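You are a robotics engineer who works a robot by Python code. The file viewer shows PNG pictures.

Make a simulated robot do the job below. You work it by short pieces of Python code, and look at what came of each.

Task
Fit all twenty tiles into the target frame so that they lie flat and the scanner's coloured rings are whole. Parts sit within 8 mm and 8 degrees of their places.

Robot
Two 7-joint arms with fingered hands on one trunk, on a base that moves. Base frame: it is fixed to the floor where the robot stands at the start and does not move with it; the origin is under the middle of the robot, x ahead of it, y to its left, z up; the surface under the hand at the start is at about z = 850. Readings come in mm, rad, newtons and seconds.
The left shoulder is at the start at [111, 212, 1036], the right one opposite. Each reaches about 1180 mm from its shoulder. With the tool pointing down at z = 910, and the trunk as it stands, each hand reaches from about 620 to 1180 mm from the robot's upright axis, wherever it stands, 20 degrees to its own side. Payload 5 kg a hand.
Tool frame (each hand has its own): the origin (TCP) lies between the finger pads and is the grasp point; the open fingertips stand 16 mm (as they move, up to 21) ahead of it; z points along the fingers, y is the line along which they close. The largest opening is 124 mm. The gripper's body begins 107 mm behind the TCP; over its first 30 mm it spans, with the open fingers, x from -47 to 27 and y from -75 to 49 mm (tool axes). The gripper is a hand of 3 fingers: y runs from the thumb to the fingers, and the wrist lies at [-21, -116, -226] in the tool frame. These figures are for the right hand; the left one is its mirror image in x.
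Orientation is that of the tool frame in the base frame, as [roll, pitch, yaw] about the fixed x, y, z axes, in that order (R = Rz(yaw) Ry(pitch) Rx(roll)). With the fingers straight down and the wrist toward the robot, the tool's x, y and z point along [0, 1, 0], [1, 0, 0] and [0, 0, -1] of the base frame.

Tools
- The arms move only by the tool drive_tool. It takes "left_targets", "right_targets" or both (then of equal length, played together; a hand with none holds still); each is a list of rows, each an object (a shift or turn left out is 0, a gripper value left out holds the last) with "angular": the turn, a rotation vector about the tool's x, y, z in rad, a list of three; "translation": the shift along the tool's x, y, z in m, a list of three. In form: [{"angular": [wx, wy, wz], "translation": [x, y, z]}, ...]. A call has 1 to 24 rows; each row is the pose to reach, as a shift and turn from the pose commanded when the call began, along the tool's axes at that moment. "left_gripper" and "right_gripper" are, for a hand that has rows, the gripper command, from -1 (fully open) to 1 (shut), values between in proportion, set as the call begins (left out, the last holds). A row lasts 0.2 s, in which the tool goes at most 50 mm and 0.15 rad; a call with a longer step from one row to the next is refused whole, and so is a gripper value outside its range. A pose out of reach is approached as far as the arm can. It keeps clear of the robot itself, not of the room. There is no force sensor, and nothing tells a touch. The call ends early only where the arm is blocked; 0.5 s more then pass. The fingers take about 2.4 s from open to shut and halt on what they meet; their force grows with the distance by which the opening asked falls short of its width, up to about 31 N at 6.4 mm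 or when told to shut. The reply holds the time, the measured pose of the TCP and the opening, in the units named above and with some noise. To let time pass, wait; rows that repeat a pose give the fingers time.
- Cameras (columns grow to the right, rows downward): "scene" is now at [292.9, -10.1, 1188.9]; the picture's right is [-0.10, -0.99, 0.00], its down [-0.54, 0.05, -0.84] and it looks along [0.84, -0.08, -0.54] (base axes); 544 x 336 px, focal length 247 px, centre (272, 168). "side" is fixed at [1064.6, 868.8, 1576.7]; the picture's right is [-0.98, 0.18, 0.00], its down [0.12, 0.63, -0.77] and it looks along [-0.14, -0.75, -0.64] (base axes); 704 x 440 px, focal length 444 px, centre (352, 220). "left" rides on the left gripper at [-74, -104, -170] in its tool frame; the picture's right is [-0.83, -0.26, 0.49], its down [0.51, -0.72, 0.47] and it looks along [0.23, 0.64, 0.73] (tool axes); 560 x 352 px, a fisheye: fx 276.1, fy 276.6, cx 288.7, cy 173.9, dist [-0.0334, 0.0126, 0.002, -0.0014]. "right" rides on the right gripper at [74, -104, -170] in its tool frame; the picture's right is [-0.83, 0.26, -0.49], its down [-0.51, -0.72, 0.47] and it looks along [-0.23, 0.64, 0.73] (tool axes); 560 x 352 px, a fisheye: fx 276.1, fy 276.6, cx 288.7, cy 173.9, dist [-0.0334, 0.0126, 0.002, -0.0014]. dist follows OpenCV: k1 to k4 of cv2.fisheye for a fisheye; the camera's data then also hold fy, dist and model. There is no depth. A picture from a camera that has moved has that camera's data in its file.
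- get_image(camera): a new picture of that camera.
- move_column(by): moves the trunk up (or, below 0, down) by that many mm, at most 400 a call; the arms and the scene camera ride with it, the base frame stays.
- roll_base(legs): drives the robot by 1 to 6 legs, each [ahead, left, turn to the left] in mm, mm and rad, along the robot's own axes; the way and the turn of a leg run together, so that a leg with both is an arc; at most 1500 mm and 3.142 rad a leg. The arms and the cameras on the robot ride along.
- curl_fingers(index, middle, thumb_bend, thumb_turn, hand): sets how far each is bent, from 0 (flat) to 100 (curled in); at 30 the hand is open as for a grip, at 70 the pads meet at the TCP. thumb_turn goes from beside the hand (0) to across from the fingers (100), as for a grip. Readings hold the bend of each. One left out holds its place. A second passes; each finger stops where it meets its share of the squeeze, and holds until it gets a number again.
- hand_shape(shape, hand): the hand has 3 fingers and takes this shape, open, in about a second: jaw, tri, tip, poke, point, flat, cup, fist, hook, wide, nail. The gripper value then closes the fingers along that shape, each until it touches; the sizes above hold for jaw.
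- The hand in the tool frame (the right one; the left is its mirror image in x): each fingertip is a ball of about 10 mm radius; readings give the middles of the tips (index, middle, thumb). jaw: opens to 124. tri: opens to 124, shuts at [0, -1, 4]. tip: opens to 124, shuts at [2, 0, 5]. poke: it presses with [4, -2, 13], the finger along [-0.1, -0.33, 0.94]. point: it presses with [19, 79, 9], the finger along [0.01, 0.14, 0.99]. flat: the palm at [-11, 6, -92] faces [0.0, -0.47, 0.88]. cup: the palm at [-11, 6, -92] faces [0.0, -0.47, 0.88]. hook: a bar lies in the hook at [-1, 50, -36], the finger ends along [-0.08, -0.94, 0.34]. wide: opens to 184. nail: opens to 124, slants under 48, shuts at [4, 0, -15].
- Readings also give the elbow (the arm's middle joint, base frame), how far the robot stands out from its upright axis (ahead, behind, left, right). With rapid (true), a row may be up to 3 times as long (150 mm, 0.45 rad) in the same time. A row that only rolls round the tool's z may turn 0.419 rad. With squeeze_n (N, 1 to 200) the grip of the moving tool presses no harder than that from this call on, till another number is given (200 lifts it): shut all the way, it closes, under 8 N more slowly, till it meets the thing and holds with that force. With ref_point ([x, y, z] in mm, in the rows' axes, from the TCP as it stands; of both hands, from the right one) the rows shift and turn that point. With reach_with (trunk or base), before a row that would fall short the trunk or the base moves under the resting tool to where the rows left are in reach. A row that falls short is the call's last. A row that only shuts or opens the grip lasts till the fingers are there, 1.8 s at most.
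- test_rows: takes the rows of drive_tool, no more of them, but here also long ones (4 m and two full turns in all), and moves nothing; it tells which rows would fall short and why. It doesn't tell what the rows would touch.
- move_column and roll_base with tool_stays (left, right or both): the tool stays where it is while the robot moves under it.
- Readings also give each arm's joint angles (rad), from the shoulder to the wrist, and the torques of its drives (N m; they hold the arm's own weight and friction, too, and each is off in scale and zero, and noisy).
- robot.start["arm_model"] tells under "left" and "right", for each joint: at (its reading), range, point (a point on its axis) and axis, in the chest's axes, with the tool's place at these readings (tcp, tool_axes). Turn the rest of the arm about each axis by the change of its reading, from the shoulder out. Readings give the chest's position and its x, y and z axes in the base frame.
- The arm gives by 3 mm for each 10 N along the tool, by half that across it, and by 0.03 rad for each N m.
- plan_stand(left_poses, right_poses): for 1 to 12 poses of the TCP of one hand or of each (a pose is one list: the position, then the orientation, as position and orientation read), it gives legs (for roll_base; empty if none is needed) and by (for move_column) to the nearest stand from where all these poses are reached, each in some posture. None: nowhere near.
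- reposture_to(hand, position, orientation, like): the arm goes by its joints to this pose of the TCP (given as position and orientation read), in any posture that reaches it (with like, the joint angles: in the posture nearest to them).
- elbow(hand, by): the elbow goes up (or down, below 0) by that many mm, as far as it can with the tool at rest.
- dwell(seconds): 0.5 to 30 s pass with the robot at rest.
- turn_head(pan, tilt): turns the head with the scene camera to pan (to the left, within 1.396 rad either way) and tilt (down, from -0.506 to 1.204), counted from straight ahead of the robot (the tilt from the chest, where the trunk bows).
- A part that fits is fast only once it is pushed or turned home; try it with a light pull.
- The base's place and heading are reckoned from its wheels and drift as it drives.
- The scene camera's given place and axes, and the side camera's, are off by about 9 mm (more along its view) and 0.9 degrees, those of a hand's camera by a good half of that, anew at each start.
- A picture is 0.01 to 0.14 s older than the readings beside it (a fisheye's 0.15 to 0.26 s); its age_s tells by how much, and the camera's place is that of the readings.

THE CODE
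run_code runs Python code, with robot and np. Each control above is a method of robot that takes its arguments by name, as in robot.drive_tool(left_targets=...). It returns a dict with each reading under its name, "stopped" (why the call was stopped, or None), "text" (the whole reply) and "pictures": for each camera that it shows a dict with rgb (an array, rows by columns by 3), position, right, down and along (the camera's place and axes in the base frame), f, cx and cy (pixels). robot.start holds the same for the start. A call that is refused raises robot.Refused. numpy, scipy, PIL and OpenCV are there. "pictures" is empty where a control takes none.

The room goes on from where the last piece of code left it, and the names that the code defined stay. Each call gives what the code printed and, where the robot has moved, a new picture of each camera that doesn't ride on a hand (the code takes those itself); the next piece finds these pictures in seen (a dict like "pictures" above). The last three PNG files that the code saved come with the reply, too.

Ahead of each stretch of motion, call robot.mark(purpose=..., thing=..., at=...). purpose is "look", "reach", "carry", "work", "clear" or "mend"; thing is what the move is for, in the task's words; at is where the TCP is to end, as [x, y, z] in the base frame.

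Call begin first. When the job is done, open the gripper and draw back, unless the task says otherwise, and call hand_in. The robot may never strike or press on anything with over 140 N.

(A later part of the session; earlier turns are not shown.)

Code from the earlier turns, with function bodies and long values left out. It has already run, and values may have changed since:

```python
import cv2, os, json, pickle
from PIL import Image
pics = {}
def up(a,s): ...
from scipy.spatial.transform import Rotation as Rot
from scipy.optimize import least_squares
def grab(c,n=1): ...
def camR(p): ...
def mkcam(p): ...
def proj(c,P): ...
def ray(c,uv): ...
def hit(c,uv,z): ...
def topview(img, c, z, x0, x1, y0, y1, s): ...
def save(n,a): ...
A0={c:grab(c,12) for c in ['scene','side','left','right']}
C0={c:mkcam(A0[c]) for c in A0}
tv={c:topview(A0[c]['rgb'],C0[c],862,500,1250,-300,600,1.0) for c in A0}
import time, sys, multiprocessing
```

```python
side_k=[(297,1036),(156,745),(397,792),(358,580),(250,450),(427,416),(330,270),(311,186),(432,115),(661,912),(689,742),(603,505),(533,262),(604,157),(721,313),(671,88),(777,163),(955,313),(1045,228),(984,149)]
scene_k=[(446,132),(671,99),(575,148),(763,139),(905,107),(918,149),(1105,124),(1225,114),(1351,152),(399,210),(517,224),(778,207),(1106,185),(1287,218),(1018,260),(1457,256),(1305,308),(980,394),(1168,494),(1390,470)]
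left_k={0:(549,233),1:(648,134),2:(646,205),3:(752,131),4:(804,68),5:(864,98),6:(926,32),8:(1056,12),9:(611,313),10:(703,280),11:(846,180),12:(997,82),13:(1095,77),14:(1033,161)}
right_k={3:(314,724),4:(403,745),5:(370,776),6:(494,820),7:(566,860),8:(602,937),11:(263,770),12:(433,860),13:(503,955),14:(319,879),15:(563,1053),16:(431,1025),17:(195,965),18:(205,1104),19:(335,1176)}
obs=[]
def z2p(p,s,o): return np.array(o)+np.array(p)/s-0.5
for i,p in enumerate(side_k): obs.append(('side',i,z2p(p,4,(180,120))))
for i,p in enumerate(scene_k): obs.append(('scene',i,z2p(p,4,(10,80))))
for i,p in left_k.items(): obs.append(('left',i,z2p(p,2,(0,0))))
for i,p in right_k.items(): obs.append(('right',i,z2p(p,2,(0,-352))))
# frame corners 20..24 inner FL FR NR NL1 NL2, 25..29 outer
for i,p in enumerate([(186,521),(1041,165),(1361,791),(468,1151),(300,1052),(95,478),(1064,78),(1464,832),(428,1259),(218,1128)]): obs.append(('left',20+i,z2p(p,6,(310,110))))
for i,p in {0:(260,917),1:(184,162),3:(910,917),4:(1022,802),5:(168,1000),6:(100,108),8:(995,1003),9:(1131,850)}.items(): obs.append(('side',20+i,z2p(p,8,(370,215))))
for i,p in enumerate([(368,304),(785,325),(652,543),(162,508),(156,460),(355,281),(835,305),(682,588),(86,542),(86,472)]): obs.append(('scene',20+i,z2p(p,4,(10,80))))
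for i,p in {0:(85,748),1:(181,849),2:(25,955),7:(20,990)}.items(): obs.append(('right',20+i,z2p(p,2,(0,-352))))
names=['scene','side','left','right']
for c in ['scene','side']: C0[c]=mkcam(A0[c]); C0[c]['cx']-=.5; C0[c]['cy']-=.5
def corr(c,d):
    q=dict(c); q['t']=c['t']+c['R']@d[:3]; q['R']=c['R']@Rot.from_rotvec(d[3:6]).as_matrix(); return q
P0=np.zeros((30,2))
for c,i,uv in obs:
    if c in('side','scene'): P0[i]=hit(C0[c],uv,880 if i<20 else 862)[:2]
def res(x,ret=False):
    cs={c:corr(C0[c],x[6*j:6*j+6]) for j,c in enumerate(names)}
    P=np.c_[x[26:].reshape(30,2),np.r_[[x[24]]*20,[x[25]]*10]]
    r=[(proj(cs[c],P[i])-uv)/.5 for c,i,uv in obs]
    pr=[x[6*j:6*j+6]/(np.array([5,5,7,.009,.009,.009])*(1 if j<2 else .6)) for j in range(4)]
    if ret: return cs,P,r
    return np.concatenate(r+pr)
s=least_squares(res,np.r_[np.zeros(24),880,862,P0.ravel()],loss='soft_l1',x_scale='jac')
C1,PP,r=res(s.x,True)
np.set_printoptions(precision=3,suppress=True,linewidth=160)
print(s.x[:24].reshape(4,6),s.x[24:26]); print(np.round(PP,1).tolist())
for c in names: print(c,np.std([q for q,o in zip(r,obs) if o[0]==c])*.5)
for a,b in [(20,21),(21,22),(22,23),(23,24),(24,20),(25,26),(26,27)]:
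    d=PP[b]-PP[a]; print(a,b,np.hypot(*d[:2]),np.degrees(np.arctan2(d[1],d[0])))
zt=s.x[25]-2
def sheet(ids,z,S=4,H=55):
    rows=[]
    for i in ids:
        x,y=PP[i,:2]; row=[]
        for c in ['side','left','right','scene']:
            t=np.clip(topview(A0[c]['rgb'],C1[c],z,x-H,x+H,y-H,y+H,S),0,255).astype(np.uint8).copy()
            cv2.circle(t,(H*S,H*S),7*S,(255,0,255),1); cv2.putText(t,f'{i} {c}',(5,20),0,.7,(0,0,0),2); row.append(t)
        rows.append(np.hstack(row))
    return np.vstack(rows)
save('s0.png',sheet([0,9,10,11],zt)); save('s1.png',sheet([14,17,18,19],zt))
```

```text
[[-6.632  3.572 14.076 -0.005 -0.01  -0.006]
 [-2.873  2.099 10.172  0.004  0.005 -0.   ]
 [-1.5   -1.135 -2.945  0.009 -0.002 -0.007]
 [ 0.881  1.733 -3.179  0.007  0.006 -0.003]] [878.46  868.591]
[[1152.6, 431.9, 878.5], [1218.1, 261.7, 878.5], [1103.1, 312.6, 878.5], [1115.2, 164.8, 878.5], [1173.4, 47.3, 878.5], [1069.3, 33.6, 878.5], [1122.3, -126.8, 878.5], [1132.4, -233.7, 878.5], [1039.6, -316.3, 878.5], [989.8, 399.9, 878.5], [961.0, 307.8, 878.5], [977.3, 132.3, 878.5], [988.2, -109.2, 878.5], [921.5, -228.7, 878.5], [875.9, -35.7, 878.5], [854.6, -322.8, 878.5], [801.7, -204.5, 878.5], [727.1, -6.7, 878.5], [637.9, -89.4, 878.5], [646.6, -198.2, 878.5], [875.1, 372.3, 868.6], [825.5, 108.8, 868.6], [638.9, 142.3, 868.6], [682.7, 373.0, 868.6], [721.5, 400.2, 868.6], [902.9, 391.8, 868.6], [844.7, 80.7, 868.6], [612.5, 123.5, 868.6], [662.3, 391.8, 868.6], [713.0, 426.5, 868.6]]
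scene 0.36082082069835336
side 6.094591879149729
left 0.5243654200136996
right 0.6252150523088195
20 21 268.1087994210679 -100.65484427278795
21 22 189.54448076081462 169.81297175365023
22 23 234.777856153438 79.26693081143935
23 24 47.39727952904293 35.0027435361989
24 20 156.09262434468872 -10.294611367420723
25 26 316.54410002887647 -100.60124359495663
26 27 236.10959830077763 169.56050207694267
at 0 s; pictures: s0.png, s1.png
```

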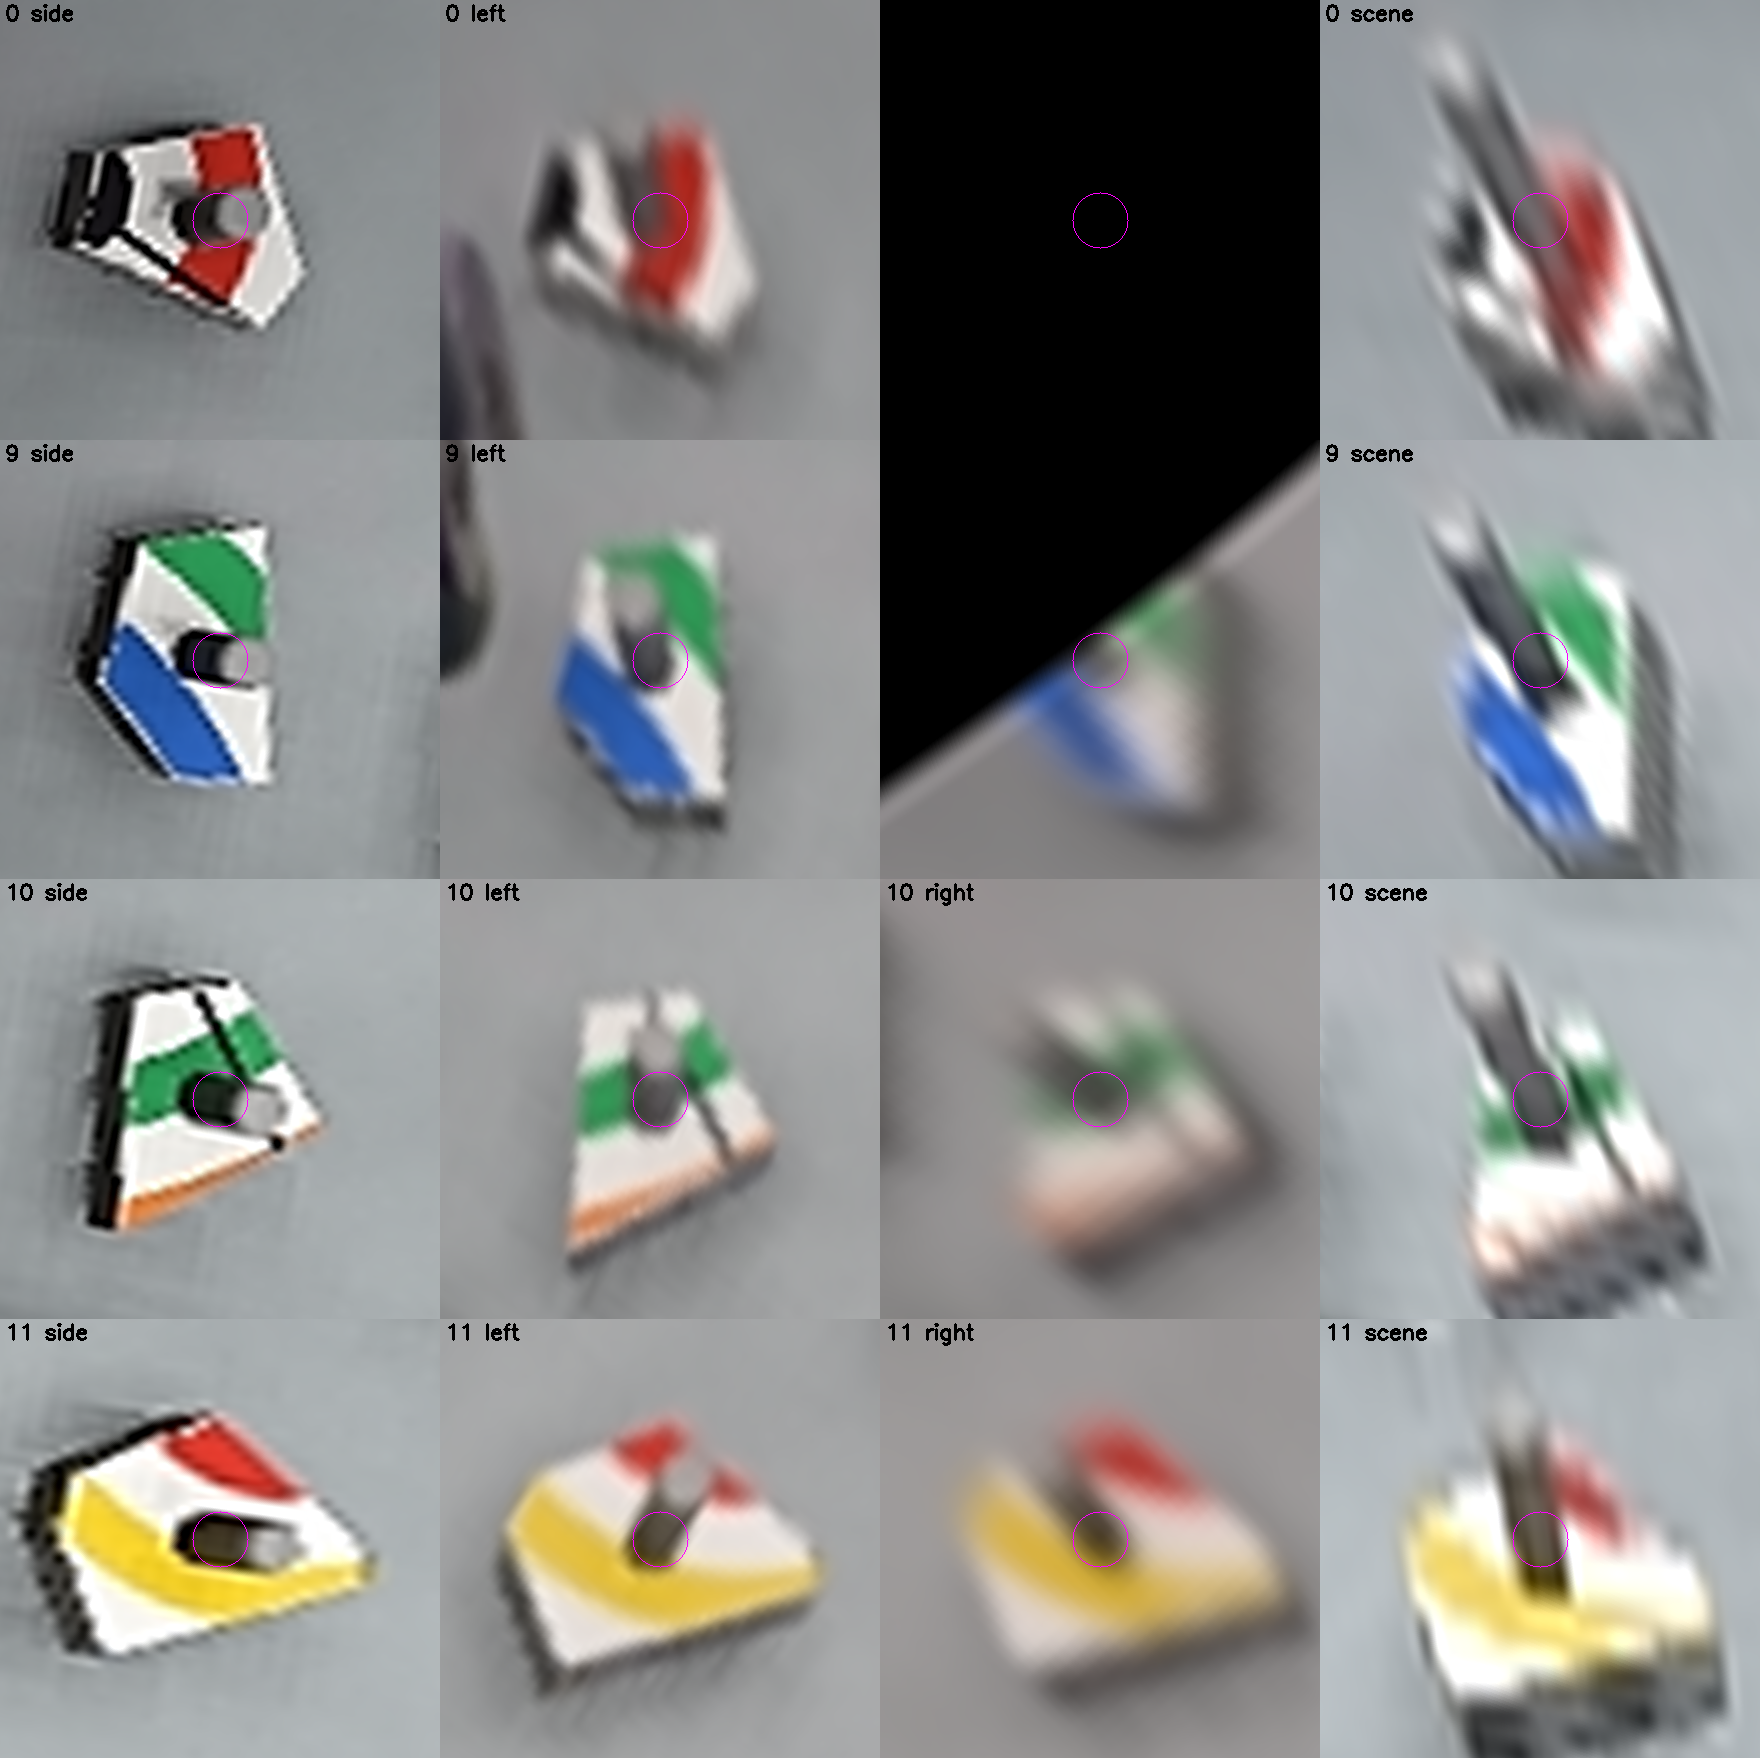

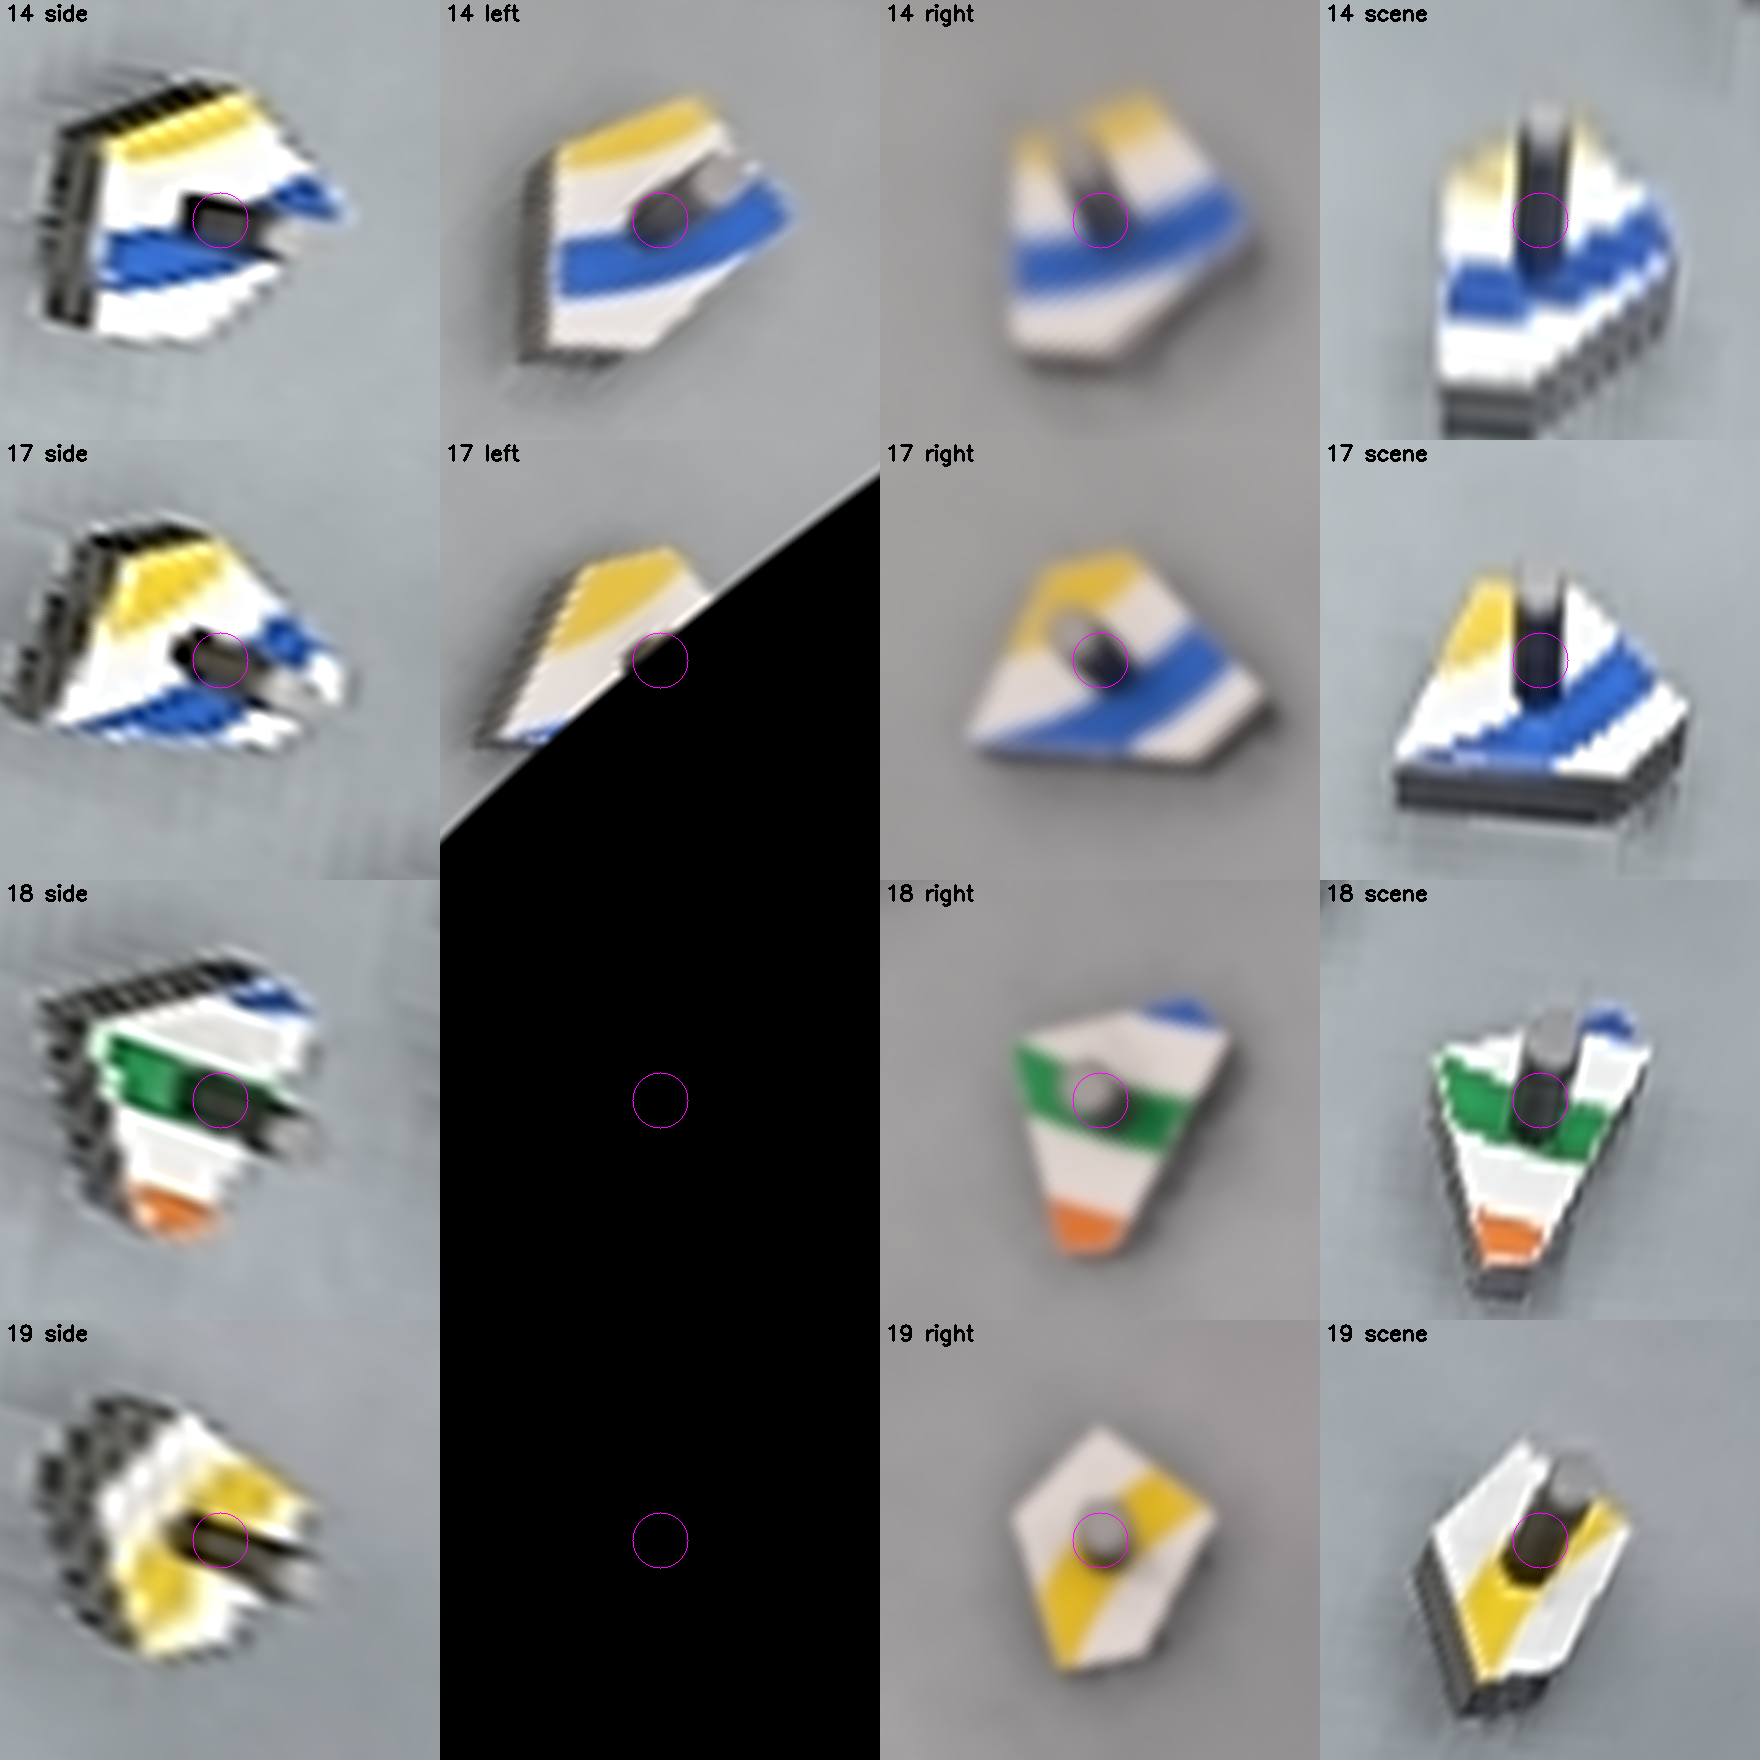

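```python
obs=[(c,({23:24,24:23,28:29,29:28}.get(i,i) if c=='side' else i),uv) for c,i,uv in obs]
s=least_squares(res,np.r_[np.zeros(24),880,862,P0.ravel()],loss='soft_l1',x_scale='jac')
C1,PP,r=res(s.x,True); xba=s.x.copy()
print(s.x[:24].reshape(4,6),s.x[24:26]); print(np.round(PP[:,:2],1).tolist())
for c in names: print(c,np.std([q for q,o in zip(r,obs) if o[0]==c])*.5)
def sheet2(pairs,z,S=4,H=50,ncol=4):
    T=[]
    for i,c in pairs:
        x,y=PP[i,:2]
        t=np.clip(topview(A0[c]['rgb'],C1[c],z,x-H,x+H,y-H,y+H,S),0,255).astype(np.uint8).copy()
        cv2.circle(t,(H*S,H*S),7*S,(255,0,255),1); cv2.putText(t,f'{i} {c}',(5,20),0,.7,(0,0,0),2); T.append(t)
    while len(T)%ncol: T.append(T[0]*0)
    return np.vstack([np.hstack(T[k:k+ncol]) for k in range(0,len(T),ncol)])
save('s0.png',sheet2([(i,c) for i in [0,1,2,3,4,5,9,10] for c in ['side','left']],861))
save('s1.png',sheet2([(i,c) for i in [6,7,8,12] for c in ['side','left','right','scene']],861))
save('s2.png',sheet2([(i,c) for i in [13,15,16] for c in ['side','left','right','scene']]+[(14,'left'),(17,'right'),(18,'right'),(19,'right')],861))
```

```text
[[-6.438  3.833 14.166 -0.005 -0.01  -0.006]
 [-2.286  1.989 10.944  0.004  0.005 -0.001]
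 [-1.869 -1.4   -2.768  0.008 -0.001 -0.007]
 [ 0.86   1.996 -2.867  0.007  0.006 -0.003]] [878.149 868.226]
[[1152.0, 431.7], [1217.6, 261.6], [1102.6, 312.5], [1114.7, 164.7], [1172.9, 47.2], [1069.0, 33.6], [1122.0, -126.8], [1132.1, -233.6], [1039.3, -316.3], [989.4, 399.7], [960.7, 307.7], [977.0, 132.2], [987.9, -109.3], [921.2, -228.7], [875.7, -35.8], [854.5, -322.8], [801.5, -204.6], [726.9, -6.8], [637.8, -89.6], [646.5, -198.3], [874.8, 372.2], [825.3, 108.7], [638.8, 142.2], [681.9, 372.8], [722.8, 400.8], [902.7, 391.7], [844.5, 80.5], [612.3, 123.3], [661.7, 391.3], [713.7, 426.9]]
scene 0.37142645512148226
side 0.29917290550976716
left 0.4701824725476922
right 0.6261677707740584
Traceback (most recent call last):
  File "code6", line 17, in <module>
    save('s2.png',sheet2([(i,c) for i in [13,15,16] for c in ['side','left','right','scene']]+[(14,'left'),(17,'right'),(18,'right'),(19,'right')],861))
                  ~~~~~~^^^^^^^^^^^^^^^^^^^^^^^^^^^^^^^^^^^^^^^^^^^^^^^^^^^^^^^^^^^^^^^^^^^^^^^^^^^^^^^^^^^^^^^^^^^^^^^^^^^^^^^^^^^^^^^^^^^^^^^^^^^^^^^
  File "code6", line 14, in sheet2
    return np.vstack([np.hstack(T[k:k+ncol]) for k in range(0,len(T),ncol)])
           ~~~~~~~~~^^^^^^^^^^^^^^^^^^^^^^^^^^^^^^^^^^^^^^^^^^^^^^^^^^^^^^^^
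ValueError: all the input array dimensions except for the concatenation axis must match exactly, but along dimension 1, the array at index 0 has size 1596 and the array at index 1 has size 1600
at 0 s; pictures: s0.png, s1.png
```

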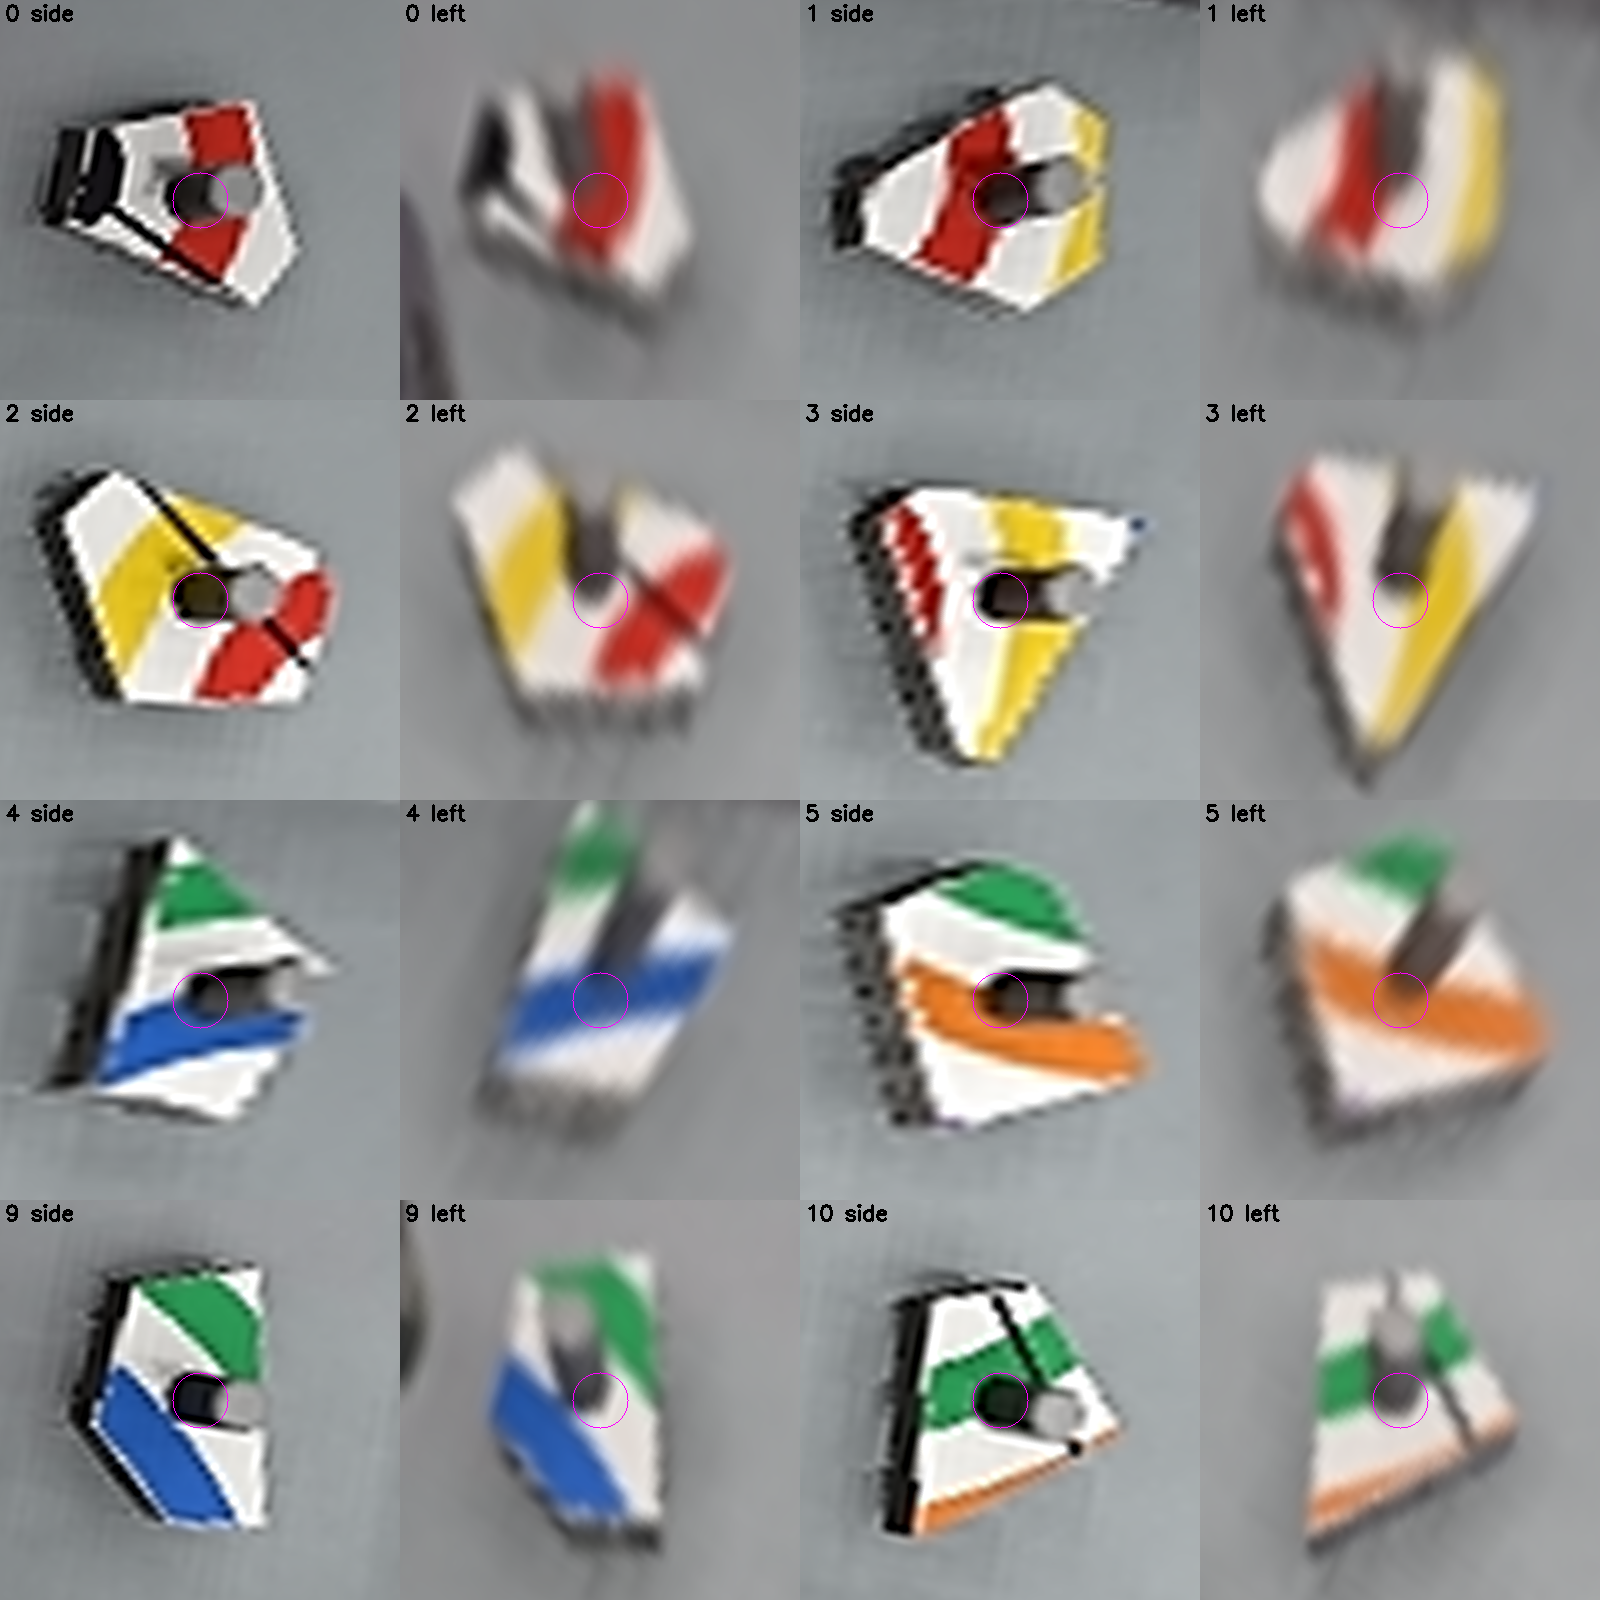

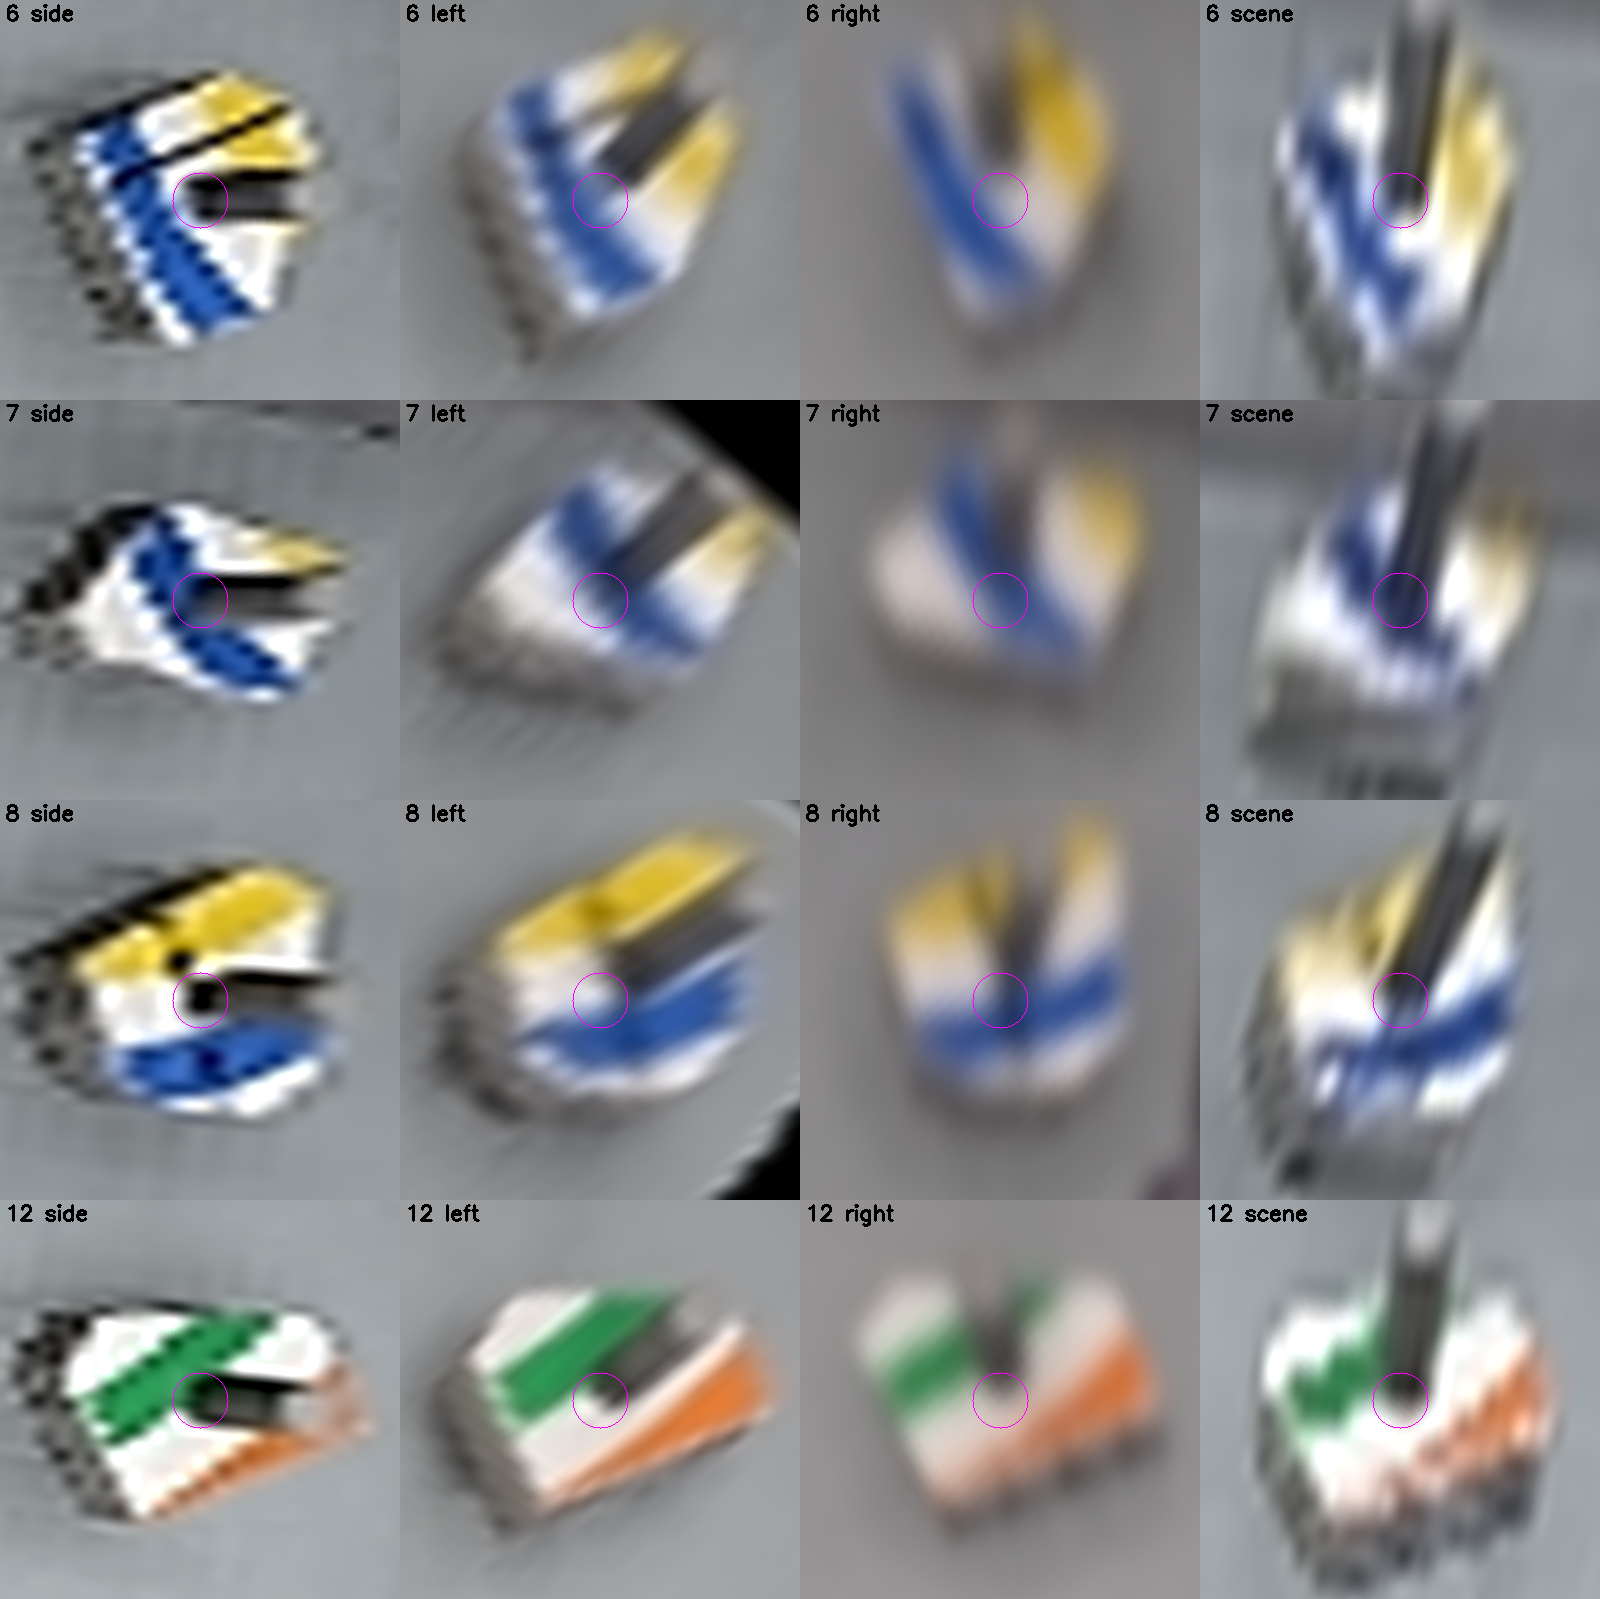

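```python
def topview(img,c,z,x0,x1,y0,y1,s):
    xs=x1-(np.arange(int(round((x1-x0)*s)))+.5)/s; ys=y1-(np.arange(int(round((y1-y0)*s)))+.5)/s
    X,Y=np.meshgrid(xs,ys,indexing='ij'); uv=proj(c,np.stack([X,Y,np.full_like(X,z)],-1)).astype(np.float32)
    return cv2.remap(img,uv[...,0],uv[...,1],cv2.INTER_CUBIC)
save('s2.png',sheet2([(i,c) for i in [13,15,16] for c in ['side','left','right','scene']]+[(14,'left'),(17,'right'),(18,'right'),(19,'right')],863))
```

```text
at 0 s; pictures: s2.png
```

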